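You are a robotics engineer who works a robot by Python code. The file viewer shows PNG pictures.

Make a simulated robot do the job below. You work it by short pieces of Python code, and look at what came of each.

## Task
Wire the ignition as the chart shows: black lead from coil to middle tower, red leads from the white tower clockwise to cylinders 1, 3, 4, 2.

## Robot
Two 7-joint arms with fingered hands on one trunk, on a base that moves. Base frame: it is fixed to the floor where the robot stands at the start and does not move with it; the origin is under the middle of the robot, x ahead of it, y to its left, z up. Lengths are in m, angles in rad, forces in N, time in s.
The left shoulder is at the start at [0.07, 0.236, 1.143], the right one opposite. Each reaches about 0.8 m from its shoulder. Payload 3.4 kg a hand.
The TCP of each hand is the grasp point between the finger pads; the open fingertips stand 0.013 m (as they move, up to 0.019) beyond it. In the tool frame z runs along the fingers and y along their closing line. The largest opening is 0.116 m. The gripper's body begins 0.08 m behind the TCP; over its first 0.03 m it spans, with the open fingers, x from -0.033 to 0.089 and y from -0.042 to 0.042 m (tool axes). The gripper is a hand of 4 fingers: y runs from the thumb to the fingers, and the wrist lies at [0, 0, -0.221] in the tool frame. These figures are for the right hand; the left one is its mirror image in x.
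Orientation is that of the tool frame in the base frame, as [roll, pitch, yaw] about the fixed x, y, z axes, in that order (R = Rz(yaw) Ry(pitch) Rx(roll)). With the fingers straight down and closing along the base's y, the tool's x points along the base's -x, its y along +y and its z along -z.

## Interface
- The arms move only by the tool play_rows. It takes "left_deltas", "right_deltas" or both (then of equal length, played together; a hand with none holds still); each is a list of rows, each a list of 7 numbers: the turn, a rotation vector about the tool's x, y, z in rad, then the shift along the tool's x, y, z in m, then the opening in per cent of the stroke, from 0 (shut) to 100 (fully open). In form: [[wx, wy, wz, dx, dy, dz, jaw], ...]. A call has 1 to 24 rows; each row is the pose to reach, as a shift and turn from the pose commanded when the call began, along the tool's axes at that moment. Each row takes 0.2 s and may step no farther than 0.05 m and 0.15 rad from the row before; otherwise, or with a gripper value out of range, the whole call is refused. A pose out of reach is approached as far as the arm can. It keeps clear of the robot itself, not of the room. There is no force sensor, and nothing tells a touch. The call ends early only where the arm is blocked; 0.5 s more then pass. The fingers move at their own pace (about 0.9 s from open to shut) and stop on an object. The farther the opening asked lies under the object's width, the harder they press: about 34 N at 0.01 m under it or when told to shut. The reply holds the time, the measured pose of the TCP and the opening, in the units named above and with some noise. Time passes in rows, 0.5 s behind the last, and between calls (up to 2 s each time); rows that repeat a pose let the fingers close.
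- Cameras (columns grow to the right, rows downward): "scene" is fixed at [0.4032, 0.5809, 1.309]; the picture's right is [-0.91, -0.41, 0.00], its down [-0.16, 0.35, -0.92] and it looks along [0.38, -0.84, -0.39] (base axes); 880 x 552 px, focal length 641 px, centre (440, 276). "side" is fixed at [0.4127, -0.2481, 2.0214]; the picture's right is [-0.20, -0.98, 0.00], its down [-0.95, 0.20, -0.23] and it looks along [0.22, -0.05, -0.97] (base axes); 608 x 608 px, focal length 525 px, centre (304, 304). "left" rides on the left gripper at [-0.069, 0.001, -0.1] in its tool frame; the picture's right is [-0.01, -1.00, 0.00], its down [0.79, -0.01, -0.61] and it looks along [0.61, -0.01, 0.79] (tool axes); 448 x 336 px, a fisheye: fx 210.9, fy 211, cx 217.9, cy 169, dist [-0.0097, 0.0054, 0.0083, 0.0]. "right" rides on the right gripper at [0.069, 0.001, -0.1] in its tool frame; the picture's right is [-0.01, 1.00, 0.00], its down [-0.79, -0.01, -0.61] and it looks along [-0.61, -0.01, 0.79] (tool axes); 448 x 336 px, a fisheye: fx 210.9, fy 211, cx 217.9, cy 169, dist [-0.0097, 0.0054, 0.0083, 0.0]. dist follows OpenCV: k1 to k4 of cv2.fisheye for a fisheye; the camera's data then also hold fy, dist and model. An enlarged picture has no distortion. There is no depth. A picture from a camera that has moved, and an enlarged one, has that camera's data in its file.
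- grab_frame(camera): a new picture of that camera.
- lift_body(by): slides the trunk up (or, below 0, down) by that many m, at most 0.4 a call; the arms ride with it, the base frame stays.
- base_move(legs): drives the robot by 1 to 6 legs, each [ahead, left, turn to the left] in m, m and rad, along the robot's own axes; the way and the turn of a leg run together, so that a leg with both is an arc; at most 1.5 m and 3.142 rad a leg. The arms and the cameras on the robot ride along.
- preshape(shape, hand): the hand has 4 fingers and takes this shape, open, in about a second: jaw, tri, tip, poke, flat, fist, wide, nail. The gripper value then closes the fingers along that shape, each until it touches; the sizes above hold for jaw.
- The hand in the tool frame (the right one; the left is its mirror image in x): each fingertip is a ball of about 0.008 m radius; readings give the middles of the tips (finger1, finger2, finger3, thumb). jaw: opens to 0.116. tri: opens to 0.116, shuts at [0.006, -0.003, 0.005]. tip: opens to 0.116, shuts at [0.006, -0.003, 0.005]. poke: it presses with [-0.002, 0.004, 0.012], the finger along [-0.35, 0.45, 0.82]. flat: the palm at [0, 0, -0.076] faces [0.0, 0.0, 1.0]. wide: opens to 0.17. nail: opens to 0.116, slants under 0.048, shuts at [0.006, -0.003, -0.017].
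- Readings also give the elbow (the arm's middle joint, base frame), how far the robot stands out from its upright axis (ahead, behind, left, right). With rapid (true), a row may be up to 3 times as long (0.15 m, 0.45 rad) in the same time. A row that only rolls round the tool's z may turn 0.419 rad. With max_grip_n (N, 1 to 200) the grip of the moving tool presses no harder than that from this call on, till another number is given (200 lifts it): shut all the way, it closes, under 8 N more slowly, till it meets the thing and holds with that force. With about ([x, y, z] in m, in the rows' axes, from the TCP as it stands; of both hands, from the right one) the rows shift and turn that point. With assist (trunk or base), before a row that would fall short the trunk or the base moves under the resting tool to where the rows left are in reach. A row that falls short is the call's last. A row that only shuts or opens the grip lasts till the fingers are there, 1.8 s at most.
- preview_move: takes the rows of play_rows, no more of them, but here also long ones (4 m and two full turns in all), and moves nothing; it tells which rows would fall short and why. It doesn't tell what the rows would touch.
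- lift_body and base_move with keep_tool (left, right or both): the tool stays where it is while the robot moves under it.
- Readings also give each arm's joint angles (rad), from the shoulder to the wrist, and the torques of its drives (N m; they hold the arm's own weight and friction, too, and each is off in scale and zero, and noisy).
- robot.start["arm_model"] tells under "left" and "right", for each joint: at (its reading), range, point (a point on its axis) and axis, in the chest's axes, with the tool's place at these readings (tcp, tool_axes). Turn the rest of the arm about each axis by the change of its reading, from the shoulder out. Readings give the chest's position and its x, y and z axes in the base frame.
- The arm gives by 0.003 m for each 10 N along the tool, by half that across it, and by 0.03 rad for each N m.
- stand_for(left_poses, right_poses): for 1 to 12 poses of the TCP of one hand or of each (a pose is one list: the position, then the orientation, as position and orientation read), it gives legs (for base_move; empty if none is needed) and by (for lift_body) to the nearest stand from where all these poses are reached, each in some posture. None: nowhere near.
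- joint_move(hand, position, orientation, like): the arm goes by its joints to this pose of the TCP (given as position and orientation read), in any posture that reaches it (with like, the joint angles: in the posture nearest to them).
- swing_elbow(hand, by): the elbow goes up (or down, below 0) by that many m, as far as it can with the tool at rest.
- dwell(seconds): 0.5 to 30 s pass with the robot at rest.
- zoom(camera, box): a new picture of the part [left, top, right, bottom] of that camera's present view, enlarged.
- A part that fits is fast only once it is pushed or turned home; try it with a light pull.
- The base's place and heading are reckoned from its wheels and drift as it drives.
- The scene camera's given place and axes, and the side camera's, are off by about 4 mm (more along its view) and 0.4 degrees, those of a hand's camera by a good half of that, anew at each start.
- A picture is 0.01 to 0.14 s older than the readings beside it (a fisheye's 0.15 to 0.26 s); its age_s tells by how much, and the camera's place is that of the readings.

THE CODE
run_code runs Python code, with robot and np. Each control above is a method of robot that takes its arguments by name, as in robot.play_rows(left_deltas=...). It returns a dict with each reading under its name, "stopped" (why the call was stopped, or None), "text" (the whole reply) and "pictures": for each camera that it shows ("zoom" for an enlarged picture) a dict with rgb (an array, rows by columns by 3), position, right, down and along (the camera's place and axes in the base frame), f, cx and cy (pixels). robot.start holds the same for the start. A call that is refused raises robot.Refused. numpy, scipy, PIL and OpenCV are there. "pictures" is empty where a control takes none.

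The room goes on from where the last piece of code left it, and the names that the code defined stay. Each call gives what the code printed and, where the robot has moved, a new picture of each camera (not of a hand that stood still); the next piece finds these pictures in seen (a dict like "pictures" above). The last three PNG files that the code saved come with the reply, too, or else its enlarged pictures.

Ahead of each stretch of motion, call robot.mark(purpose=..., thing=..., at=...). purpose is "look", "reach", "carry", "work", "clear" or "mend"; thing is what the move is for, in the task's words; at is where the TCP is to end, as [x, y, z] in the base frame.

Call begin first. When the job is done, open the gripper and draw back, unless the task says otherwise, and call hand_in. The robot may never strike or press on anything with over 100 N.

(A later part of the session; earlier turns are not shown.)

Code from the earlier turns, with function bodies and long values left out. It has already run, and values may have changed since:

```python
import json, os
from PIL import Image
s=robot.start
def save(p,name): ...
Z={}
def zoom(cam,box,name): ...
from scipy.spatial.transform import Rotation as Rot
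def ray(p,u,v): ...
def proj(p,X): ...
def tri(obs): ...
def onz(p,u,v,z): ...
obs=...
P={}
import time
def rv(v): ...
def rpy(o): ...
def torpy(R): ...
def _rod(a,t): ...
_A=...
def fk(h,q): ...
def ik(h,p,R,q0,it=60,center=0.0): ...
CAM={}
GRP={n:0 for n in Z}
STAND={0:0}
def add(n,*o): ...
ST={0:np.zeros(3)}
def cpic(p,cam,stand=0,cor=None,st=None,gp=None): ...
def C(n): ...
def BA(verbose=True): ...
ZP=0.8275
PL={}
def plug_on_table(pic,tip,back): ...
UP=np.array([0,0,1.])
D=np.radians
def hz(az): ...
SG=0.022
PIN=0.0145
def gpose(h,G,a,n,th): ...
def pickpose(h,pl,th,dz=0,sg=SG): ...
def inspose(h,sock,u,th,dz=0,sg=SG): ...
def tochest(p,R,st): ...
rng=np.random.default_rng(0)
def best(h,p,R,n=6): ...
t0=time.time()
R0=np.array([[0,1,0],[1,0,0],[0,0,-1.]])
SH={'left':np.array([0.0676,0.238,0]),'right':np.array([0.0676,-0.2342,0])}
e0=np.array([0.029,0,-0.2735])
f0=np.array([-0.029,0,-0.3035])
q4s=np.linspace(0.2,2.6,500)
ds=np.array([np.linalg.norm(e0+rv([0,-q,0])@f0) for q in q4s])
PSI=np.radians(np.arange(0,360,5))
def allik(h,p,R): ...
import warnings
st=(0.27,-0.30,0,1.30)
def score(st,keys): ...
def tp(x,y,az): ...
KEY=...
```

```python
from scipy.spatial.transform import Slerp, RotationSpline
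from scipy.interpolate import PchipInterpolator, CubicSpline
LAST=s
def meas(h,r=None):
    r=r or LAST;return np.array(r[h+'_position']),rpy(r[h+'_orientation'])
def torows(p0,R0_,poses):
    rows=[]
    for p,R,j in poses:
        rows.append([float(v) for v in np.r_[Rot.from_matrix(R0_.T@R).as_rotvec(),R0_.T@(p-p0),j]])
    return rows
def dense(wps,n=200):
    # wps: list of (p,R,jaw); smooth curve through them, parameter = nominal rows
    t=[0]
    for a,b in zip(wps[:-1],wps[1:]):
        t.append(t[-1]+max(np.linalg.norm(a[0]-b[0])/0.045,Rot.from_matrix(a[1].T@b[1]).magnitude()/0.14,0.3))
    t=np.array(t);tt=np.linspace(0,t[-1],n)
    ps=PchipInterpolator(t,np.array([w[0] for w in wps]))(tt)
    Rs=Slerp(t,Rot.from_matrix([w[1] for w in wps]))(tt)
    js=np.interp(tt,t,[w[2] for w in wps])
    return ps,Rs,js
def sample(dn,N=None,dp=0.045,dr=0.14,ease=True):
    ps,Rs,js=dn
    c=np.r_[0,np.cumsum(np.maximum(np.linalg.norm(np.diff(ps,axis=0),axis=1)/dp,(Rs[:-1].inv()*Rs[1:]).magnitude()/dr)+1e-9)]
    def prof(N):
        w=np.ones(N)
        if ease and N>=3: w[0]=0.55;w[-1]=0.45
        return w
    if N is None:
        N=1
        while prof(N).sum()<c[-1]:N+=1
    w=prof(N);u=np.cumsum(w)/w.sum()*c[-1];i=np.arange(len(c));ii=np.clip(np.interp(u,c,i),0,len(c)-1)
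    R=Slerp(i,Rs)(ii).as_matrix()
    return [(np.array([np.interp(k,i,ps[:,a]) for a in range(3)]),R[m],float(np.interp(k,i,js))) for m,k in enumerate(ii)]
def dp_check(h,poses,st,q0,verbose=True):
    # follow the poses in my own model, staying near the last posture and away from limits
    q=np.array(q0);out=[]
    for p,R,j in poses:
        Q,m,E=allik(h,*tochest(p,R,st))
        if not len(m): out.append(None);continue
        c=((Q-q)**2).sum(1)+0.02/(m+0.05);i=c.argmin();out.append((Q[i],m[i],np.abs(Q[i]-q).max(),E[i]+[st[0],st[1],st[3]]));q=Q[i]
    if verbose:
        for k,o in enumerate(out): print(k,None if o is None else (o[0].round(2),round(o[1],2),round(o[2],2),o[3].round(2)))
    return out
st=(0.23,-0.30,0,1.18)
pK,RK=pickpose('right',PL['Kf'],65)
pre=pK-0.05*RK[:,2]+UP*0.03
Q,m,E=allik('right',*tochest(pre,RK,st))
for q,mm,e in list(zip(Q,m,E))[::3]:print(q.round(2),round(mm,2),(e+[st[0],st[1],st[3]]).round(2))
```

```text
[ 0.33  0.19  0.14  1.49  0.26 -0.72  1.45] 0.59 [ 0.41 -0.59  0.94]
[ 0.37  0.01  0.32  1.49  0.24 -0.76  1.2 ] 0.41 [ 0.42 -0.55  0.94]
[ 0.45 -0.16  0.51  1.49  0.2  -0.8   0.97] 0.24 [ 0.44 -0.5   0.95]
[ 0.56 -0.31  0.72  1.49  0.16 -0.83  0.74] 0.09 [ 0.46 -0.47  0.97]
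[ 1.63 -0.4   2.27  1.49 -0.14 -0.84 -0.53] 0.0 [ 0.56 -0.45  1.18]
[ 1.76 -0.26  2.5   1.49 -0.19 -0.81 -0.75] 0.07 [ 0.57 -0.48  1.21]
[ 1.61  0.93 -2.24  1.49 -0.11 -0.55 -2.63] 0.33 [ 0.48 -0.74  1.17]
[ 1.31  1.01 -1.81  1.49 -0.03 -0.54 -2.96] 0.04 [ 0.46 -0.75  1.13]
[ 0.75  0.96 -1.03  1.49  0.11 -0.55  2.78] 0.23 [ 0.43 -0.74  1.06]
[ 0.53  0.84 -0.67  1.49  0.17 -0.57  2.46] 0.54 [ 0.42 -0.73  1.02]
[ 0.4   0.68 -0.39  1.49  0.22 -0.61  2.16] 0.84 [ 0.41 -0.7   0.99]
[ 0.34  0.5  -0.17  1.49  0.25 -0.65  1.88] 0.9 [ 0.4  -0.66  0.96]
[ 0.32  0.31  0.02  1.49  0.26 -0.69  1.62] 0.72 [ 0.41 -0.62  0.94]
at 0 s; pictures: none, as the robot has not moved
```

```python
def zc(h,zdir,cdir):
    z=np.array(zdir,float);z/=np.linalg.norm(z);c=np.array(cdir,float);c-=z*(c@z);c/=np.linalg.norm(c)
    x=c if h=='right' else -c;return np.array([x,np.cross(z,x),z]).T
def twistpath(Ra,Rb,sign,n=4):
    # swing the tool axis by the short way and roll about it in the given sense
    za,zb=Ra[:,2],Rb[:,2];ax=np.cross(za,zb);an=np.arccos(np.clip(za@zb,-1,1));ax=ax/(np.linalg.norm(ax)+1e-12)
    Rs=rv(ax*an)@Ra;M=Rs.T@Rb;ro=np.arctan2(M[1,0],M[0,0])
    if sign and np.sign(ro)!=sign: ro+=sign*2*np.pi
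    return lambda t,tr=None: rv(ax*an*t)@Ra@rv([0,0,ro*(t if tr is None else tr)]),ro
p0,Rr0=meas('right');shift=np.array([0.23,-0.30,0.037])
f,ro=twistpath(Rr0,RK,+1);print(ro)
ps=p0+shift
wps=[(ps+(pre-ps)*t+UP*0.05*np.sin(np.pi*t),f(t),100-65*t) for t in np.linspace(0,1,7)]
path1=sample(dense(wps));print(len(path1))
o=dp_check('right',path1,st,s['right_joint angles'])
r=robot.preview_move(right_deltas=torows(ps,Rr0,path1[1::2]+[path1[-1],(pK,RK,35)]));print(r['text'])
```

```text
3.212564731199578
26
0 (array([ 0.49,  2.18,  0.05,  1.97, -0.82,  1.82,  2.01]), np.float64(0.19), np.float64(0.08), array([ 0.25, -0.76,  1.33]))
1 (array([ 0.47,  2.25, -0.  ,  1.98, -0.8 ,  1.7 ,  2.09]), np.float64(0.31), np.float64(0.11), array([ 0.25, -0.75,  1.35]))
2 (array([ 0.45,  2.24,  0.  ,  1.99, -0.83,  1.64,  2.22]), np.float64(0.33), np.float64(0.14), array([ 0.25, -0.75,  1.34]))
3 (array([ 0.43,  2.23,  0.01,  2.  , -0.87,  1.57,  2.37]), np.float64(0.34), np.float64(0.14), array([ 0.25, -0.75,  1.34]))
4 (array([ 0.4 ,  2.22,  0.01,  2.01, -0.91,  1.51,  2.51]), np.float64(0.35), np.float64(0.14), array([ 0.26, -0.75,  1.34]))
5 (array([ 0.38,  2.21,  0.  ,  2.02, -0.94,  1.44,  2.65]), np.float64(0.36), np.float64(0.14), array([ 0.26, -0.75,  1.34]))
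6 (array([ 0.35,  2.27, -0.04,  2.03, -0.92,  1.31,  2.75]), np.float64(0.25), np.float64(0.13), array([ 0.26, -0.74,  1.36]))
7 (array([ 0.32,  2.34, -0.07,  2.05, -0.9 ,  1.18,  2.86]), np.float64(0.14), np.float64(0.13), array([ 0.27, -0.73,  1.37]))
8 (array([ 0.26,  2.48, -0.13,  2.06, -0.8 ,  1.  ,  2.92]), np.float64(0.08), np.float64(0.18), array([ 0.27, -0.7 ,  1.39]))
9 (array([ 0.24,  2.  ,  0.09,  2.07,  1.88, -1.28,  0.16]), np.float64(0.45), np.float64(2.75), array([ 0.3 , -0.78,  1.3 ]))
10 (array([ 0.19,  1.99,  0.09,  2.07,  1.82, -1.21,  0.32]), np.float64(0.44), np.float64(0.15), array([ 0.3 , -0.78,  1.3 ]))
11 (array([ 0.13,  1.98,  0.11,  2.08,  1.75, -1.14,  0.48]), np.float64(0.43), np.float64(0.17), array([ 0.31, -0.78,  1.29]))
12 (array([ 0.06,  1.96,  0.13,  2.09,  1.66, -1.08,  0.66]), np.float64(0.43), np.float64(0.18), array([ 0.32, -0.79,  1.29]))
13 (array([-0.01,  1.95,  0.14,  2.08,  1.58, -1.  ,  0.82]), np.float64(0.43), np.float64(0.16), array([ 0.33, -0.79,  1.29]))
14 (array([-0.1 ,  1.94,  0.17,  2.08,  1.49, -0.92,  1.  ]), np.float64(0.44), np.float64(0.18), array([ 0.34, -0.79,  1.28]))
15 (array([-0.22,  1.93,  0.23,  2.07,  1.37, -0.86,  1.2 ]), np.float64(0.45), np.float64(0.2), array([ 0.35, -0.79,  1.27]))
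16 (array([-0.36,  1.93,  0.3 ,  2.05,  1.24, -0.81,  1.42]), np.float64(0.46), np.float64(0.22), array([ 0.36, -0.79,  1.27]))
17 (array([-0.49,  1.93,  0.37,  2.02,  1.12, -0.74,  1.63]), np.float64(0.49), np.float64(0.21), array([ 0.37, -0.79,  1.26]))
18 (array([-0.65,  1.93,  0.46,  1.99,  0.98, -0.68,  1.85]), np.float64(0.5), np.float64(0.23), array([ 0.38, -0.79,  1.25]))
19 (array([-0.82,  1.94,  0.57,  1.94,  0.82, -0.64,  2.1 ]), np.float64(0.33), np.float64(0.25), array([ 0.4 , -0.78,  1.24]))
20 (array([-1.  ,  1.97,  0.68,  1.89,  0.65, -0.62,  2.36]), np.float64(0.16), np.float64(0.26), array([ 0.41, -0.78,  1.23]))
21 (array([-1.05,  2.05,  0.63,  1.82,  0.46, -0.55,  2.72]), np.float64(0.1), np.float64(0.36), array([ 0.43, -0.77,  1.23]))
22 (array([ 0.4 ,  0.88, -0.4 ,  1.74,  0.44, -0.84,  1.87]), np.float64(0.77), np.float64(1.44), array([ 0.39, -0.74,  1.02]))
23 (array([ 0.38,  0.79, -0.38,  1.65,  0.36, -0.75,  1.96]), np.float64(0.86), np.float64(0.09), array([ 0.4 , -0.72,  1.  ]))
24 (array([ 0.38,  0.7 , -0.36,  1.55,  0.27, -0.66,  2.07]), np.float64(0.93), np.float64(0.1), array([ 0.4 , -0.7 ,  0.99]))
25 (array([ 0.37,  0.62, -0.31,  1.49,  0.24, -0.62,  2.07]), np.float64(0.94), np.float64(0.08), array([ 0.41, -0.69,  0.98]))
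right hand would fall short: row 6, 7, 8, 9, 10, 11, 12, 13, 14, 15 (row 6: joint 2, 7 at its end (1 is at the shoulder); short by 0.036 m and 0.262 rad; another posture of the arm reaches the last pose; with assist the robot looks for a place from which the rows are in reach)
right fingertips at the last pose, as now bent (base frame): [[0.732, -0.423, 0.827], [0.716, -0.422, 0.792], [0.726, -0.29, 0.792], [0.742, -0.291, 0.827]]
at 0 s; pictures: scene, side
```

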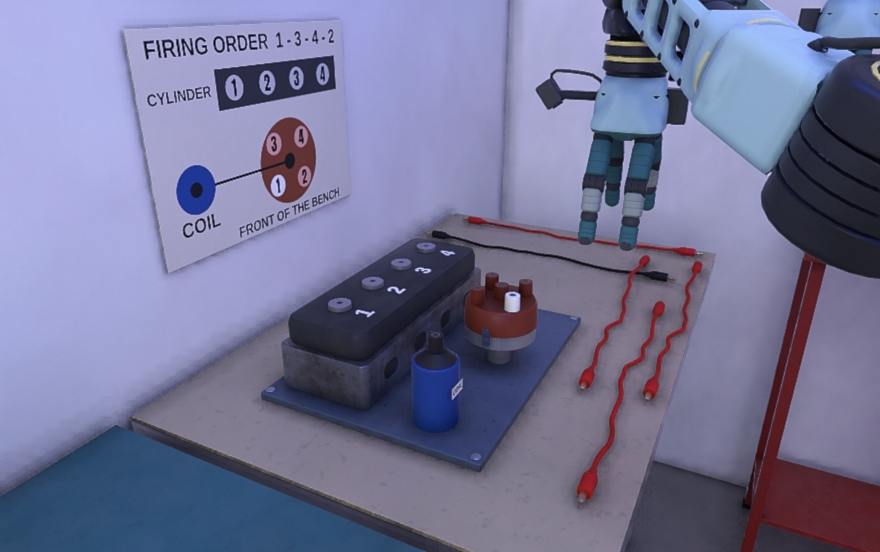

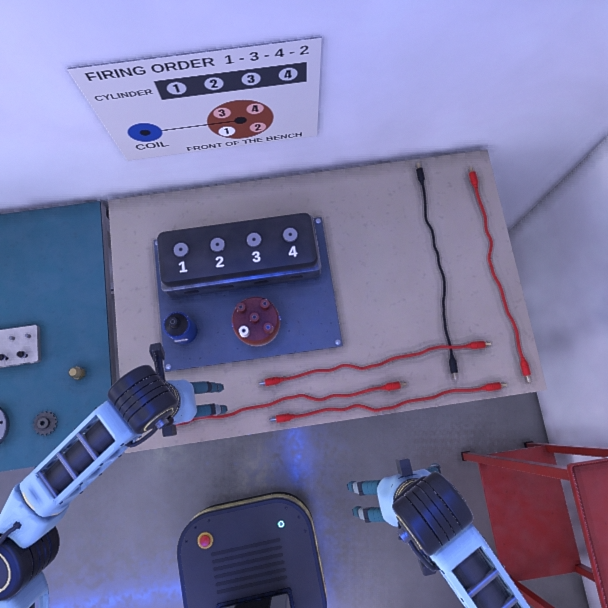

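```python
def world(h,q,st):
    p,R,pts,ax=fk(h,q);Rz=rv([0,0,st[2]]);o=np.array([st[0]+.003,st[1]+.002,st[3]])
    return Rz@p+o,Rz@R,pts@Rz.T+o
def jpath(h,qa,qb,st,n=9):
    for t in np.linspace(0,1,n):
        p,R,pts=world(h,np.array(qa)+(np.array(qb)-qa)*t,st);print(round(t,2),'tcp',p.round(3),'z',R[:,2].round(2),'wr',pts[5].round(2),'el',pts[3].round(2))
def near(h,p,R,st,q0):
    Q,m,E=allik(h,*tochest(p,R,st));return Q[((Q-q0)**2).sum(1).argmin()]
st=(0.23,-0.30,0,1.1434)
pre=pK-0.055*RK[:,2]+UP*0.035
qpre=near('right',pre,RK,st,[0.53,0.84,-0.67,1.49,0.17,-0.57,2.46]);print(qpre)
jpath('right',np.array(s['right_joint angles']),qpre,st)
def Gp(h,G,az,pitch,th): # plug axis: azimuth az, pitched down by pitch; hand on its upper side
    a=hz(az)*np.cos(D(pitch))-UP*np.sin(D(pitch));n=UP*np.cos(D(pitch))+hz(az)*np.sin(D(pitch))
    return gpose(h,np.array(G,float),a,n,th)
G0=PL['Kf']['tip']-PL['Kf']['a']*(PIN+SG)
W_=[(G0,-4,0),(G0+[-0.005,0,0.05],-4,0),((0.92,-0.63,0.98),10,20),((0.85,-0.54,1.03),50,50),((0.76,-0.41,1.04),100,75),((0.68,-0.27,1.03),150,88),(P['M']+UP*0.065,177,90)]
wps=[(*Gp('right',g,az,pt,65),7) for g,az,pt in W_]
path2=sample(dense(wps));print(len(path2))
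o=dp_check('right',path2,st,qpre)
```

```text
[ 0.602   0.9383 -0.7153  1.6067  0.27   -0.6582  2.4738]
0.0 tcp [ 0.522 -0.667  1.181] z [ 0. -0. -1.] wr [ 0.52 -0.67  1.4 ] el [ 0.26 -0.76  1.29]
0.12 tcp [ 0.585 -0.617  1.17 ] z [ 0.18  0.41 -0.89] wr [ 0.55 -0.71  1.37] el [ 0.27 -0.78  1.25]
0.25 tcp [ 0.647 -0.582  1.188] z [ 0.34  0.71 -0.61] wr [ 0.57 -0.74  1.32] el [ 0.29 -0.8   1.22]
0.38 tcp [ 0.711 -0.576  1.214] z [ 0.5   0.82 -0.26] wr [ 0.6  -0.76  1.27] el [ 0.31 -0.8   1.18]
0.5 tcp [ 0.776 -0.598  1.224] z [0.67 0.74 0.03] wr [ 0.63 -0.76  1.22] el [ 0.33 -0.81  1.14]
0.62 tcp [ 0.838 -0.636  1.197] z [0.83 0.52 0.18] wr [ 0.65 -0.75  1.16] el [ 0.36 -0.8   1.11]
0.75 tcp [ 0.887 -0.668  1.128] z [0.96 0.26 0.12] wr [ 0.68 -0.73  1.1 ] el [ 0.38 -0.79  1.07]
0.88 tcp [ 0.913 -0.676  1.025] z [ 0.99  0.05 -0.11] wr [ 0.69 -0.69  1.05] el [ 0.4  -0.77  1.04]
1.0 tcp [ 0.906 -0.653  0.907] z [ 0.9  -0.07 -0.42] wr [ 0.71 -0.64  1.  ] el [ 0.42 -0.74  1.01]
29
0 (array([ 0.73,  0.76, -0.79,  1.27,  0.28, -0.51,  2.38]), np.float64(0.63), np.float64(0.33), array([ 0.45, -0.71,  1.  ]))
1 (array([ 0.83,  0.86, -0.86,  1.37,  0.49, -0.61,  2.28]), np.float64(0.73), np.float64(0.21), array([ 0.45, -0.73,  1.03]))
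2 (array([ 0.95,  0.89, -0.87,  1.4 ,  0.79, -0.77,  2.01]), np.float64(0.99), np.float64(0.31), array([ 0.46, -0.73,  1.05]))
3 (array([ 1.1 ,  0.89, -0.9 ,  1.37,  1.  , -0.94,  1.85]), np.float64(1.07), np.float64(0.21), array([ 0.47, -0.73,  1.07]))
4 (array([ 1.21,  0.87, -0.95,  1.31,  1.14, -1.07,  1.71]), np.float64(0.93), np.float64(0.14), array([ 0.49, -0.73,  1.09]))
5 (array([ 1.29,  0.84, -0.98,  1.27,  1.23, -1.18,  1.58]), np.float64(0.83), np.float64(0.13), array([ 0.5 , -0.72,  1.1 ]))
6 (array([ 1.35,  0.79, -1.  ,  1.22,  1.29, -1.29,  1.47]), np.float64(0.71), np.float64(0.11), array([ 0.51, -0.71,  1.11]))
7 (array([ 1.41,  0.74, -1.02,  1.17,  1.33, -1.41,  1.37]), np.float64(0.6), np.float64(0.11), array([ 0.52, -0.7 ,  1.12]))
8 (array([ 1.45,  0.68, -1.03,  1.11,  1.35, -1.52,  1.28]), np.float64(0.49), np.float64(0.11), array([ 0.53, -0.69,  1.13]))
9 (array([ 1.49,  0.61, -1.03,  1.05,  1.36, -1.62,  1.2 ]), np.float64(0.39), np.float64(0.11), array([ 0.54, -0.67,  1.14]))
10 (array([ 1.51,  0.54, -1.02,  0.99,  1.35, -1.72,  1.12]), np.float64(0.28), np.float64(0.1), array([ 0.55, -0.65,  1.14]))
11 (array([ 1.54,  0.52, -1.09,  1.02,  1.38, -1.76,  1.06]), np.float64(0.25), np.float64(0.07), array([ 0.55, -0.65,  1.15]))
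12 (array([ 1.57,  0.5 , -1.15,  1.07,  1.41, -1.79,  1.02]), np.float64(0.22), np.float64(0.06), array([ 0.55, -0.64,  1.16]))
13 (array([ 1.6 ,  0.48, -1.21,  1.12,  1.44, -1.82,  0.98]), np.float64(0.19), np.float64(0.06), array([ 0.55, -0.64,  1.16]))
14 (array([ 1.63,  0.45, -1.27,  1.17,  1.47, -1.84,  0.94]), np.float64(0.16), np.float64(0.06), array([ 0.55, -0.63,  1.17]))
15 (array([ 1.67,  0.41, -1.33,  1.21,  1.5 , -1.87,  0.9 ]), np.float64(0.14), np.float64(0.06), array([ 0.56, -0.62,  1.17]))
16 (array([ 1.7 ,  0.37, -1.38,  1.25,  1.52, -1.89,  0.85]), np.float64(0.12), np.float64(0.05), array([ 0.56, -0.61,  1.18]))
17 (array([ 1.73,  0.32, -1.43,  1.28,  1.55, -1.9 ,  0.81]), np.float64(0.1), np.float64(0.05), array([ 0.56, -0.59,  1.19]))
18 (array([ 1.77,  0.29, -1.49,  1.34,  1.58, -1.88,  0.77]), np.float64(0.12), np.float64(0.06), array([ 0.56, -0.59,  1.2 ]))
19 (array([ 1.82,  0.27, -1.54,  1.42,  1.61, -1.84,  0.73]), np.float64(0.16), np.float64(0.08), array([ 0.56, -0.58,  1.21]))
20 (array([ 1.86,  0.24, -1.59,  1.49,  1.63, -1.8 ,  0.7 ]), np.float64(0.21), np.float64(0.07), array([ 0.56, -0.57,  1.22]))
21 (array([ 1.91,  0.2 , -1.64,  1.55,  1.65, -1.75,  0.66]), np.float64(0.25), np.float64(0.06), array([ 0.56, -0.56,  1.23]))
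22 (array([ 1.96,  0.15, -1.67,  1.59,  1.67, -1.7 ,  0.61]), np.float64(0.3), np.float64(0.05), array([ 0.55, -0.55,  1.24]))
23 (array([ 2.01,  0.1 , -1.71,  1.63,  1.68, -1.65,  0.55]), np.float64(0.36), np.float64(0.05), array([ 0.55, -0.53,  1.26]))
24 (array([ 2.05,  0.05, -1.74,  1.65,  1.69, -1.6 ,  0.49]), np.float64(0.41), np.float64(0.06), array([ 0.54, -0.52,  1.27]))
25 (array([ 2.04,  0.02, -1.72,  1.67,  1.65, -1.57,  0.42]), np.float64(0.42), np.float64(0.07), array([ 0.54, -0.51,  1.26]))
26 (array([ 2.02, -0.01, -1.7 ,  1.69,  1.61, -1.54,  0.35]), np.float64(0.39), np.float64(0.08), array([ 0.55, -0.5 ,  1.26]))
27 (array([ 2.  , -0.04, -1.69,  1.69,  1.56, -1.5 ,  0.26]), np.float64(0.36), np.float64(0.08), array([ 0.55, -0.5 ,  1.25]))
28 (array([ 1.99, -0.05, -1.68,  1.69,  1.55, -1.48,  0.22]), np.float64(0.35), np.float64(0.04), array([ 0.55, -0.49,  1.25]))
at 0 s; pictures: none, as the robot has not moved
```

```python
MOM=0;CURST=0
def upd(r):
    global LAST,MOM
    LAST=r;MOM+=1;STAND[MOM]=CURST;READ[MOM]={k:v for k,v in r.items() if k not in('pictures',)}
    if r.get('stopped'):print('STOPPED',r['stopped'])
    return r
READ={0:{k:v for k,v in s.items() if k!='pictures'}}
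def zoom(cam,box,name):
    r=robot.zoom(camera=cam,box=[int(round(b)) for b in box]);p=r['pictures']['zoom']
    Z[name]=p;CAM[name]=cam;GRP[name]=MOM;save(p,name+'.png');return p
robot.mark(purpose='reach',thing='black lead',at=[0.524,-0.667,1.178])
CURST=1;ST[1]=np.zeros(3)
r=upd(robot.base_move(legs=[[0.23,-0.295,0.0]]));print(r['text'])
```

```text
time: 2.8
left_position: [0.7263, -0.349, 1.1131]
left_orientation: [3.138, -0.004, -3.138]
left_finger_gap: 0.1158
left_shape: jaw
left_fingertips: [[-0.0187, 0.0655, 0.005], [0.0189, 0.0669, 0.0048], [0.0191, -0.0659, 0.005], [-0.0189, -0.0655, 0.0051]]
left_joint angles: [1.878, -0.094, -1.339, 0.913, -1.443, 1.913, -0.506]
left_joint torques: [13.38, 1.69, 4.82, -0.62, 0.01, -0.08, -0.02]
left_elbow: [0.5589, -0.1134, 1.231]
right_position: [0.5298, -0.6693, 1.1775]
right_orientation: [3.138, -0.003, -3.135]
right_finger_gap: 0.1161
right_shape: jaw
right_fingertips: [[0.0191, 0.0663, 0.0041], [-0.0194, 0.0662, 0.0053], [-0.0195, -0.0656, 0.0052], [0.0191, -0.0662, 0.0052]]
right_joint angles: [0.489, 2.114, 0.112, 1.979, -0.831, 1.901, 1.998]
right_joint torques: [4.08, 5.92, 6.02, -2.31, 0.06, 0.08, 0.08]
right_elbow: [0.2639, -0.7653, 1.282]
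trunk travel left (down, up): [-0.65, 0.29]
robot x, y, heading: [0.2365, -0.2955, -0.0]
stands out: [0.587, 0.263, 0.291, 0.547]
chest position: [0.2384, -0.2992, 1.1431]
chest axes: [[1.0, 0.0039, -0.0027], [-0.0039, 1.0, 0.0026], [0.0028, -0.0026, 1.0]]
at 3 s; pictures: scene, right, left, side
```

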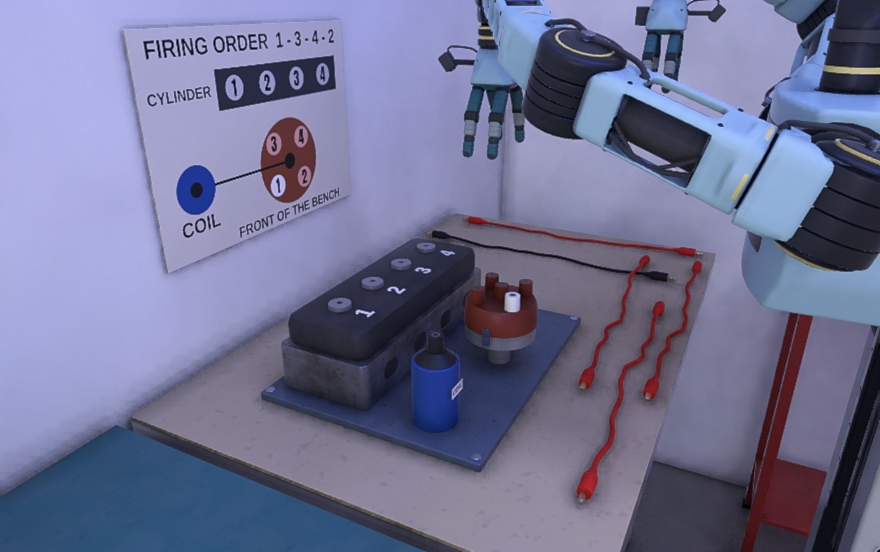

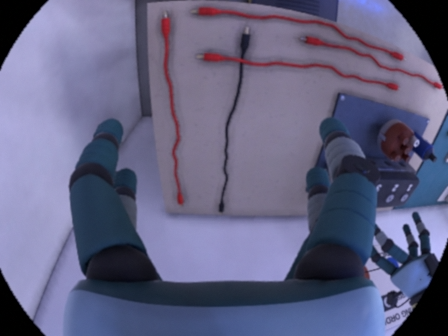

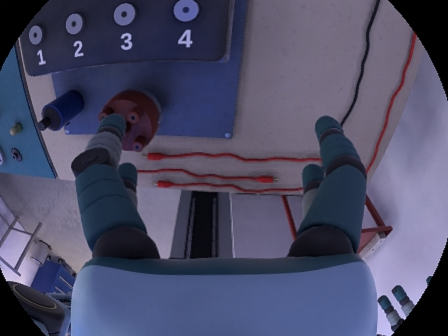

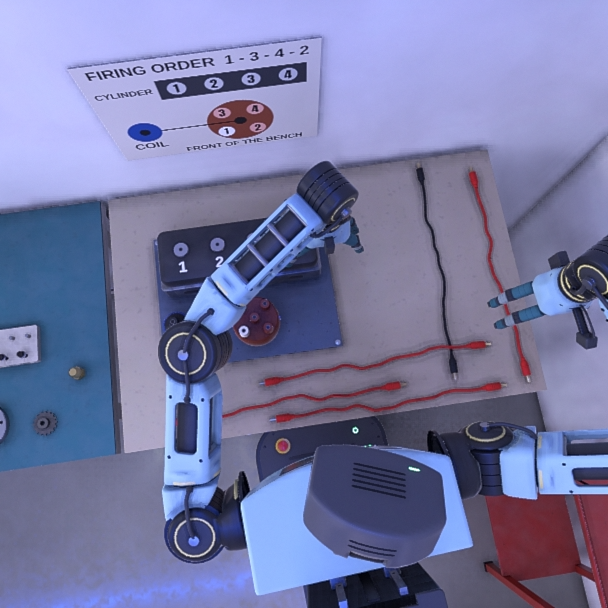

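```python
from scipy.ndimage import map_coordinates, gaussian_filter
from scipy.optimize import minimize
from PIL import ImageDraw
SZ={'scene':(880,552),'side':(608,608),'left':(448,336),'right':(448,336)}
def frame(cam):
    p=robot.grab_frame(camera=cam)['pictures'][cam];n=cam+'_full%d'%MOM
    Z[n]=p;CAM[n]=cam;GRP[n]=MOM;return n
def zoomat(cam,X,name,size=None):
    n=frame(cam);uv=proj(C(n),X);W_,H_=SZ[cam]
    w=size or W_/6;h=w*H_/W_ if cam=='scene' else w
    l=np.clip(uv[0]-w/2,0,W_-w);t=np.clip(uv[1]-h/2,0,H_-h)
    return zoom(cam,[l,t,l+w,t+h],name)
def circ(X,r,n=48,ax=UP):
    a=np.cross(ax,[1,0.1,0.05]);a/=np.linalg.norm(a);b=np.cross(ax,a);t=np.linspace(0,2*np.pi,n,endpoint=False)
    return X+r*(np.outer(np.cos(t),a)+np.outer(np.sin(t),b))
def fithole(name,X,search=25,r=0.0039):
    c=C(name);g=gaussian_filter(Z[name]['rgb'].astype(float).mean(2),0.7)
    pi_=proj(c,circ(X,r-0.00045));po=proj(c,circ(X,r+0.00035))
    def f(d):
        v=map_coordinates(g,(po+d-0.5)[:,::-1].T,order=1,mode='nearest')-map_coordinates(g,(pi_+d-0.5)[:,::-1].T,order=1,mode='nearest')
        return -np.mean(np.sign(v)*np.sqrt(np.abs(v)))
    gr=[(f(np.array([a,b])),a,b) for a in range(-search,search+1,1) for b in range(-search,search+1,1)]
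    b=min(gr);o=minimize(f,np.array(b[1:],float),method='Nelder-Mead',options=dict(initial_simplex=np.array(b[1:],float)+np.array([[0,0],[.7,0],[0,.7]])))
    return proj(c,X)+o.x,o.x,-o.fun
def sheet(items,out,cols=3,sz=300):
    rows=(len(items)+cols-1)//cols;im=Image.new('RGB',(cols*sz,rows*sz))
    for i,(name,uv,half) in enumerate(items):
        a=Image.fromarray(Z[name]['rgb']).transform((sz,sz),Image.EXTENT,(uv[0]-half,uv[1]-half,uv[0]+half,uv[1]+half),Image.BICUBIC)
        d=ImageDraw.Draw(a);m=sz/2;d.line([m-5,m,m+5,m],fill='yellow');d.line([m,m-5,m,m+5],fill='yellow');d.text((3,3),name,fill='yellow')
        im.paste(a,((i%cols)*sz,(i//cols)*sz))
    im.save(out)
def holes(cam,names,search=25,commit=False):
    it=[];res=[]
    for n in names:
        nm=f'{cam[0]}{MOM}_{n}';zoomat(cam,P[n],nm);os.remove(nm+'.png')
        uv,d,sc=fithole(nm,P[n],search);print(nm,uv.round(1),d.round(1),round(sc,2));it.append((nm,uv,60));res.append((n,(nm,*uv)))
    return it,res
it1,res1=holes('left',['C1','C2','C3','C4','T2'],40)
it2,res2=holes('right',['W','M','T4','C4'],30)
sheet(it1+it2,'sheet.png')
zoomat('right',P['Kf_tip'],'r1_Kf');zoomat('right',P['Kn_tip'],'r1_Kn')
```

```text
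l1_C1 [194.9 306.9] [ 5. -7.] 6.88
l1_C2 [311.1 309.5] [ 6.3 -6.1] 6.67
l1_C3 [262.  161.1] [ 14.1 -11.4] 9.31
l1_C4 [256.7 103.3] [ 18.9 -12.9] 9.21
l1_T2 [264.4 225.1] [ 14.8 -10.8] 8.2
r1_W [197.5 247.8] [-5.6  5. ] 5.67
r1_M [194.7 231.1] [29.7 -8.6] 3.25
r1_T4 [165.3 238.8] [-6.1  5. ] 2.61
r1_C4 [190.6 174.9] [  8.8 -26.5] 1.5
at 3 s; pictures: sheet.png, r1_Kf.png, r1_Kn.png
```

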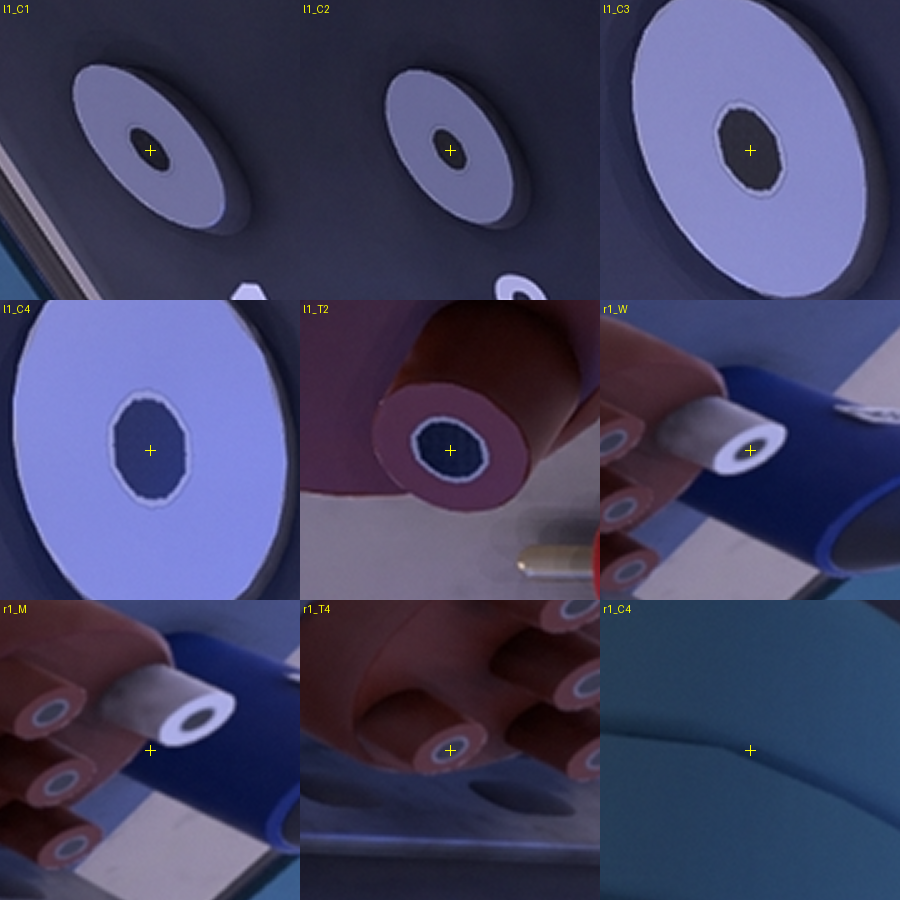

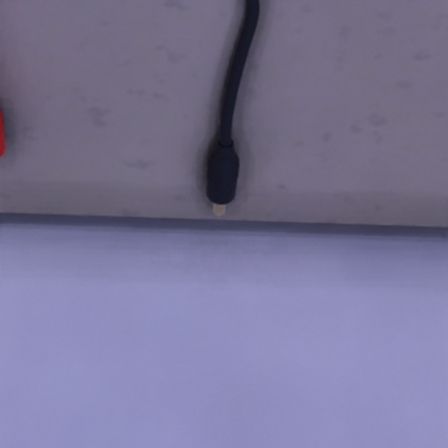

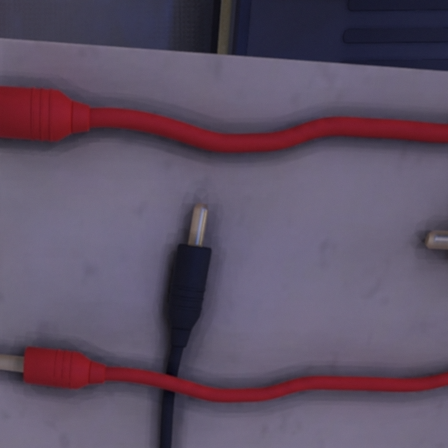

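```python
for n,o in res1+[res2[0],res2[2]]: add(n,o)
add('Kf_tip',('r1_Kf',218.5,214));add('Kf_back',('r1_Kf',225,143));add('Kn_tip',('r1_Kn',201,204));add('Kn_back',('r1_Kn',177,347));add('Br_tip',('r1_Kn',424,240))
# refine the fixed-camera hole centres too
for n in ['W','T2','T3','T4','M','C1','C2','C3','C4','COIL']:
    for i,(a,u,v) in enumerate(obs[n]):
        if GRP[a]==0:
            uv,d,sc=fithole(a,P[n],2)
            if np.abs(uv-[u,v]).max()<1.5: obs[n][i]=(a,*uv)
            else: print('kept',n,a,uv,u,v)
BA()
c0=np.array([0.25,-0.4,0])
def w2r(p,R=None):   # true world -> the robot's reckoned frame
    t=ST[CURST];Rz=rv([0,0,t[2]]);q=Rz.T@(np.asarray(p)-c0-[t[0],t[1],0])+c0
    return q if R is None else (q,Rz.T@R)
def r2w(p,R=None):
    t=ST[CURST];Rz=rv([0,0,t[2]]);q=Rz@(np.asarray(p)-c0)+c0+[t[0],t[1],0]
    return q if R is None else (q,Rz@R)
def wmeas(h): return r2w(*meas(h))
def stnow():
    c=r2w(LAST['chest position']);return (c[0]-.003,c[1]-.002,ST[CURST][2]+LAST['robot x, y, heading'][2],c[2])
print(stnow())
pl,Rl=wmeas('left')
parkL=(np.array([0.58,0.03,1.16]),zc('left',hz(-80)*np.cos(D(50))-UP*np.sin(D(50)),UP))
pathL=sample(dense([(pl,Rl,100),(*parkL,35)]));print(len(pathL))
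o=dp_check('left',pathL,stnow(),LAST['left_joint angles'])
print(robot.preview_move(left_deltas=torows(pl,Rl,pathL))['text'])
```

```text
cost 9.761222682457717
scene [-0.      0.0005  0.005  -0.0075  0.0006  0.0011]
side [ 0.0004 -0.0016  0.0001 -0.0005  0.001  -0.0029]
left [-0.0018  0.0014 -0.0014 -0.0026 -0.0039 -0.0002]
right [-0.0011 -0.0003  0.0035 -0.0015 -0.0021 -0.0013]
{0: array([0., 0., 0.]), 1: array([-0.0032,  0.0036,  0.0025])}
W [ 0.6303 -0.1669  0.9488]
T3 [ 0.681  -0.1698  0.9488]
T4 [ 0.6782 -0.2204  0.9488]
T2 [ 0.6275 -0.2176  0.9488]
M [ 0.6542 -0.1936  0.9488]
C1 [ 0.834  -0.0638  0.943 ]
C2 [ 0.8296 -0.1435  0.943 ]
C3 [ 0.8252 -0.2232  0.943 ]
C4 [ 0.8208 -0.3027  0.9431]
COIL [ 0.6786 -0.0253  0.9488]
Kn_tip [ 0.4482 -0.6072  0.8283]
Kn_back [ 0.506  -0.6136  0.8266]
Dn_tip [ 0.4098 -0.7688  0.8279]
Dn_back [ 0.4677 -0.7703  0.8272]
Kf_tip [ 0.9868 -0.6573  0.8279]
Kf_back [ 0.9278 -0.6534  0.8281]
Df_tip [ 0.9509 -0.783   0.8278]
Df_back [ 0.8919 -0.7809  0.8285]
Al_tip [ 0.528  -0.1681  0.8279]
Cl_tip [ 0.445  -0.1779  0.8277]
corner_nr [ 0.3859 -0.8064  0.8192]
corner_fr [ 0.9917 -0.8402  0.8193]
S_fl [0.6064 0.0237 0.8321]
S_fr [ 0.5849 -0.3645  0.8319]
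Bl_tip [0.4828 0.0439 0.8278]
Br_tip [ 0.462  -0.4981  0.8279]
Cr_tip [ 0.4144 -0.7189  0.8279]
[]
(np.float64(0.23195951862182118), np.float64(-0.29764483281121845), np.float64(0.0024503168138079222), np.float64(1.1431))
13
0 (array([ 1.9 ,  0.03, -1.39,  1.08, -1.37,  1.86, -0.51]), np.float64(0.15), np.float64(0.17), array([ 0.56, -0.08,  1.24]))
1 (array([ 1.9 ,  0.22, -1.39,  1.34, -1.34,  1.8 , -0.56]), np.float64(0.21), np.float64(0.26), array([ 0.56, -0.03,  1.24]))
2 (array([ 1.9 ,  0.39, -1.36,  1.54, -1.32,  1.76, -0.63]), np.float64(0.25), np.float64(0.2), array([0.55, 0.02, 1.23]))
3 (array([ 1.88,  0.55, -1.32,  1.7 , -1.31,  1.73, -0.73]), np.float64(0.28), np.float64(0.16), array([0.53, 0.06, 1.23]))
4 (array([ 1.85,  0.7 , -1.26,  1.83, -1.29,  1.71, -0.86]), np.float64(0.3), np.float64(0.15), array([0.52, 0.1 , 1.21]))
5 (array([ 1.8 ,  0.85, -1.18,  1.93, -1.26,  1.69, -1.01]), np.float64(0.31), np.float64(0.15), array([0.49, 0.13, 1.2 ]))
6 (array([ 1.71,  0.99, -1.06,  2.  , -1.23,  1.7 , -1.18]), np.float64(0.31), np.float64(0.17), array([0.47, 0.15, 1.18]))
7 (array([ 1.72,  1.15, -1.06,  2.04, -1.13,  1.65, -1.4 ]), np.float64(0.36), np.float64(0.22), array([0.43, 0.18, 1.18]))
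8 (array([ 1.76,  1.31, -1.1 ,  2.05, -1.03,  1.61, -1.63]), np.float64(0.39), np.float64(0.24), array([0.39, 0.2 , 1.17]))
9 (array([ 1.91,  1.44, -1.27,  2.03, -0.92,  1.6 , -1.88]), np.float64(0.4), np.float64(0.25), array([0.36, 0.21, 1.17]))
10 (array([ 1.35,  1.52, -0.7 ,  1.99, -0.87,  1.67, -2.09]), np.float64(0.34), np.float64(0.57), array([0.34, 0.21, 1.16]))
11 (array([ 1.34,  1.62, -0.73,  1.92, -0.77,  1.7 , -2.34]), np.float64(0.31), np.float64(0.25), array([0.31, 0.21, 1.16]))
12 (array([ 1.27,  1.66, -0.69,  1.88, -0.72,  1.72, -2.45]), np.float64(0.29), np.float64(0.11), array([0.3 , 0.21, 1.17]))
every row is in reach
left fingertips at the last pose, as now bent (base frame): [[0.65, 0.021, 1.168], [0.645, 0.05, 1.144], [0.515, 0.027, 1.144], [0.52, -0.001, 1.168]]
at 3 s; pictures: scene, side
```

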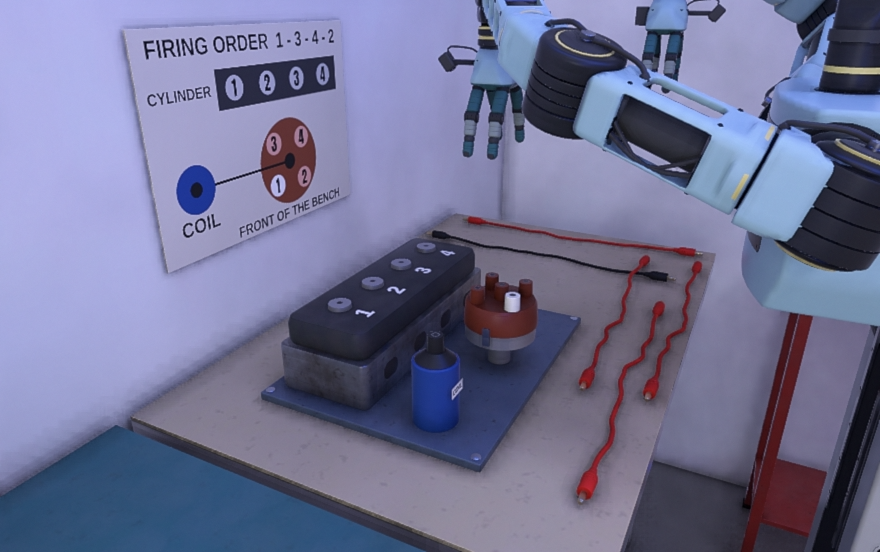

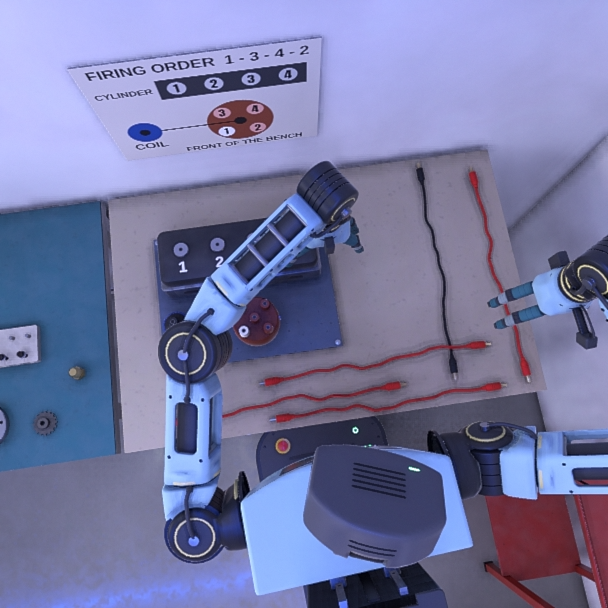

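```python
st=stnow()
parkL=(np.array([0.59,0.02,1.16]),zc('left',hz(-85)*np.cos(D(45))-UP*np.sin(D(45)),UP))
Q,m,E=allik('left',*tochest(*parkL,st))
for q,mm,e in list(zip(Q,m,E))[::2]:print(q.round(2),round(mm,2),(e+[st[0],st[1],st[3]]).round(2))
qp=near('left',*parkL,st,[1.8,1.5,-1.3,1.9,2.2,-1.6,0.7]);print(qp)
jpath('left',np.array(LAST['left_joint angles']),qp,st,11)
# later left-hand legs in my model
tr=tp(.58,-.54,250);pk=pickpose('left',tr,45);G=tr['tip']-tr['a']*(PIN+SG)
path=sample(dense([(*parkL,35),(pk[0]+[0,0.15,0.25],pk[1],35),(*pk,35)]))
o=dp_check('left',path[::2]+[path[-1]],st,qp)
W_=[(G,250,0),(G+[0,0,0.06],250,5),((0.56,-0.38,1.04),225,45),((0.56,-0.2,1.08),195,75),((0.62,-0.07,1.05),170,88),(P['COIL']+UP*0.06,160,90)]
path=sample(dense([(*Gp('left',g,az,pt,45),7) for g,az,pt in W_]))
o=dp_check('left',path[::2]+[path[-1]],st,o[-1][0])
```

```text
[ 0.64  1.2   0.19  1.83  2.21 -1.98  0.87] 0.03 [0.38 0.2  1.08]
[ 0.55  1.34  0.18  1.83  2.3  -1.88  0.78] 0.13 [0.35 0.21 1.11]
[ 0.35  1.48  0.27  1.83  2.39 -1.78  0.69] 0.23 [0.33 0.21 1.14]
[ 2.94  0.    2.36  1.83 -2.44 -1.74 -0.81] 0.02 [ 0.37 -0.04  1.41]
[ 2.84 -0.09  2.26  1.83 -2.34 -1.83 -0.91] 0.13 [ 0.4  -0.06  1.4 ]
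[ 2.72 -0.18  2.15  1.83 -2.25 -1.93 -1.  ] 0.08 [ 0.43 -0.08  1.39]
[ 0.64  1.2   0.19  1.83 -0.93  1.98 -2.27] 0.03 [0.38 0.2  1.08]
[ 0.55  1.34  0.18  1.83 -0.84  1.88 -2.36] 0.13 [0.35 0.21 1.11]
[ 0.35  1.48  0.27  1.83 -0.75  1.78 -2.45] 0.23 [0.33 0.21 1.14]
[2.94 0.   2.36 1.83 0.71 1.74 2.33] 0.02 [ 0.37 -0.04  1.41]
[ 2.84 -0.09  2.26  1.83  0.8   1.83  2.24] 0.13 [ 0.4  -0.06  1.4 ]
[ 2.72 -0.18  2.15  1.83  0.89  1.93  2.14] 0.08 [ 0.43 -0.08  1.39]
[ 2.81  1.6  -2.24  1.83  2.44 -1.74  0.64] 0.16 [0.32 0.21 1.15]
[ 0.69  1.7  -0.22  1.83  2.54 -1.66  0.53] 0.32 [0.3  0.21 1.18]
[ 0.55  1.84 -0.18  1.83  2.65 -1.59  0.42] 0.21 [0.29 0.21 1.22]
[ 0.47  1.98 -0.2   1.83  2.76 -1.53  0.3 ] 0.1 [0.28 0.19 1.25]
[ 2.81  1.6  -2.24  1.83 -0.7   1.74 -2.5 ] 0.16 [0.32 0.21 1.15]
[ 0.69  1.7  -0.22  1.83 -0.6   1.66 -2.61] 0.35 [0.3  0.21 1.18]
[ 0.55  1.84 -0.18  1.83 -0.49  1.59 -2.72] 0.28 [0.29 0.21 1.22]
[ 0.47  1.98 -0.2   1.83 -0.38  1.53 -2.84] 0.16 [0.28 0.19 1.25]
[ 0.4   2.12 -0.24  1.83 -0.25  1.49 -2.97] 0.04 [0.27 0.18 1.28]
[ 0.21  2.53 -0.39  1.83  0.13  1.47  2.92] 0.03 [0.28 0.11 1.36]
[ 0.9335  1.6291 -0.4092  1.8251  2.4874 -1.6959  0.586 ]
0.0 tcp [ 0.721 -0.345  1.116] z [ 0. -0. -1.] wr [ 0.72 -0.34  1.34] el [ 0.56 -0.11  1.23]
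0.1 tcp [ 0.708 -0.402  1.154] z [-0.2  -0.58 -0.79] wr [ 0.75 -0.27  1.33] el [ 0.57 -0.06  1.21]
0.2 tcp [ 0.723 -0.407  1.256] z [-0.23 -0.93 -0.28] wr [ 0.77 -0.2   1.32] el [ 0.57 -0.01  1.19]
0.3 tcp [ 0.779 -0.337  1.362] z [-0.02 -0.96  0.27] wr [ 0.78 -0.12  1.3 ] el [0.56 0.03 1.16]
0.4 tcp [ 0.853 -0.213  1.417] z [ 0.34 -0.74  0.59] wr [ 0.78 -0.05  1.29] el [0.54 0.08 1.14]
0.5 tcp [ 0.912 -0.08   1.403] z [ 0.69 -0.45  0.58] wr [0.76 0.02 1.28] el [0.51 0.12 1.13]
0.6 tcp [0.934 0.02  1.338] z [ 0.91 -0.26  0.31] wr [0.73 0.08 1.27] el [0.48 0.15 1.12]
0.7 tcp [0.908 0.067 1.258] z [ 0.96 -0.27 -0.06] wr [0.7  0.13 1.27] el [0.44 0.18 1.12]
0.8 tcp [0.835 0.067 1.193] z [ 0.82 -0.42 -0.39] wr [0.65 0.16 1.28] el [0.4  0.2  1.12]
0.9 tcp [0.724 0.042 1.159] z [ 0.5  -0.61 -0.62] wr [0.61 0.18 1.3 ] el [0.35 0.21 1.14]
1.0 tcp [0.59  0.019 1.16 ] z [ 0.06 -0.71 -0.71] wr [0.58 0.18 1.32] el [0.31 0.22 1.17]
0 (array([ 0.61,  1.51, -0.02,  1.88,  2.42, -1.71,  0.7 ]), np.float64(0.3), np.float64(0.39), array([0.33, 0.21, 1.15]))
1 (array([ 0.96,  1.17, -0.27,  2.02,  2.25, -1.72,  0.99]), np.float64(0.29), np.float64(0.35), array([0.41, 0.19, 1.1 ]))
2 (array([ 1.13,  0.93, -0.49,  2.07,  2.12, -1.64,  1.12]), np.float64(0.37), np.float64(0.24), array([0.47, 0.15, 1.09]))
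3 (array([ 1.2 ,  0.66, -0.66,  2.04,  1.96, -1.58,  1.19]), np.float64(0.42), np.float64(0.27), array([0.52, 0.09, 1.08]))
4 (array([ 1.26,  0.43, -0.85,  1.91,  1.84, -1.51,  1.14]), np.float64(0.5), np.float64(0.23), array([0.55, 0.03, 1.08]))
5 (array([ 1.22,  0.25, -0.99,  1.79,  1.68, -1.41,  1.1 ]), np.float64(0.59), np.float64(0.19), array([ 0.56, -0.02,  1.06]))
6 (array([ 1.11,  0.14, -1.11,  1.69,  1.54, -1.29,  1.03]), np.float64(0.54), np.float64(0.15), array([ 0.55, -0.05,  1.03]))
7 (array([ 1.01,  0.06, -1.23,  1.53,  1.44, -1.17,  0.91]), np.float64(0.46), np.float64(0.15), array([ 0.54, -0.07,  1.  ]))
8 (array([ 0.95, -0.  , -1.31,  1.38,  1.43, -1.06,  0.8 ]), np.float64(0.4), np.float64(0.16), array([ 0.53, -0.09,  0.99]))
9 (array([ 0.95, -0.  , -1.31,  1.38,  1.43, -1.06,  0.8 ]), np.float64(0.4), np.float64(0.0), array([ 0.53, -0.09,  0.99]))
0 (array([ 1.  , -0.02, -1.3 ,  1.41,  1.42, -1.11,  0.87]), np.float64(0.39), np.float64(0.07), array([ 0.53, -0.09,  1.  ]))
1 (array([ 1.24, -0.1 , -1.27,  1.43,  1.47, -1.36,  0.99]), np.float64(0.3), np.float64(0.24), array([ 0.56, -0.11,  1.06]))
2 (array([ 1.45, -0.12, -1.26,  1.51,  1.56, -1.6 ,  1.01]), np.float64(0.29), np.float64(0.25), array([ 0.57, -0.12,  1.12]))
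3 (array([ 1.62, -0.08, -1.26,  1.62,  1.67, -1.8 ,  0.99]), np.float64(0.2), np.float64(0.2), array([ 0.57, -0.11,  1.17]))
4 (array([ 1.78,  0.05, -1.31,  1.83,  1.74, -1.86,  0.89]), np.float64(0.14), np.float64(0.21), array([ 0.57, -0.08,  1.21]))
5 (array([ 1.9 ,  0.26, -1.33,  2.14,  1.75, -1.88,  0.76]), np.float64(0.13), np.float64(0.31), array([ 0.55, -0.02,  1.24]))
6 (array([ 1.94,  0.54, -1.29,  2.47,  1.7 , -1.91,  0.57]), np.float64(0.05), np.float64(0.33), array([0.53, 0.06, 1.24]))
7 None
8 None
9 None
10 None
at 3 s; pictures: none, as the robot has not moved
```

```python
def jmove(h,p,R,like):
    p,R=w2r(p,R)
    return upd(robot.joint_move(hand=h,position=[float(v) for v in p],orientation=[float(v) for v in torpy(R)],like=[float(v) for v in like]))
def mark(purpose,thing,p): robot.mark(purpose=purpose,thing=thing,at=[round(float(v),4) for v in w2r(p)])
parkL=(np.array([0.59,-0.01,1.14]),zc('left',hz(-80)*np.cos(D(40))-UP*np.sin(D(40)),UP))
qp=near('left',*parkL,st,[0.9,1.3,-0.3,1.9,2.2,-1.7,0.8]);print(qp)
jpath('left',np.array(LAST['left_joint angles']),qp,st,6)
mark('reach','black lead',parkL[0])
try:
    r=jmove('left',*parkL,qp);print(r['text'])
except robot.Refused as e: print('refused',e)
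```

```text
[ 0.9218  1.8238 -0.5718  1.9912  2.6377 -1.4113  0.5004]
0.0 tcp [ 0.721 -0.345  1.116] z [ 0. -0. -1.] wr [ 0.72 -0.34  1.34] el [ 0.56 -0.11  1.23]
0.2 tcp [ 0.714 -0.393  1.239] z [-0.27 -0.91 -0.32] wr [ 0.77 -0.19  1.31] el [ 0.57 -0.    1.19]
0.4 tcp [ 0.826 -0.215  1.395] z [ 0.24 -0.8   0.55] wr [ 0.77 -0.04  1.27] el [0.53 0.09 1.14]
0.6 tcp [0.907 0.007 1.332] z [ 0.86 -0.35  0.37] wr [0.72 0.08 1.25] el [0.45 0.17 1.12]
0.8 tcp [0.821 0.057 1.183] z [ 0.84 -0.43 -0.33] wr [0.63 0.15 1.26] el [0.36 0.21 1.14]
1.0 tcp [ 0.59  -0.011  1.14 ] z [ 0.13 -0.76 -0.64] wr [0.56 0.16 1.28] el [0.27 0.21 1.19]
time: 7.2
left_position: [0.5941, -0.0134, 1.1389]
left_orientation: [3.136, 0.877, 1.737]
left_finger_gap: 0.1159
left_shape: jaw
left_fingertips: [[-0.0187, 0.0655, 0.005], [0.0189, 0.0669, 0.0048], [0.0191, -0.0659, 0.005], [-0.0189, -0.0655, 0.0051]]
left_joint angles: [0.941, 1.806, -0.588, 1.993, 2.625, -1.408, 0.506]
left_joint torques: [4.22, 4.87, 5.87, -1.86, 0.42, 0.18, 0.04]
left_elbow: [0.2745, 0.2108, 1.1925]
right_position: [0.5319, -0.6671, 1.1786]
right_orientation: [3.14, -0.001, -3.135]
right_finger_gap: 0.1161
right_shape: jaw
right_fingertips: [[0.0191, 0.0663, 0.0041], [-0.0194, 0.0662, 0.0053], [-0.0195, -0.0656, 0.0052], [0.0191, -0.0662, 0.0052]]
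right_joint angles: [0.489, 2.117, 0.101, 1.981, -0.833, 1.892, 1.993]
right_joint torques: [4.06, 5.05, 5.27, -2.46, -0.02, 0.08, 0.04]
right_elbow: [0.2664, -0.7646, 1.2863]
trunk travel left (down, up): [-0.65, 0.29]
robot x, y, heading: [0.2365, -0.2955, -0.0]
stands out: [0.44, 0.263, 0.57, 0.543]
chest position: [0.2358, -0.2963, 1.1448]
chest axes: [[1.0, 0.0039, -0.0009], [-0.0039, 1.0, -0.0001], [0.0009, 0.0001, 1.0]]
at 7 s; pictures: scene, left, side
```

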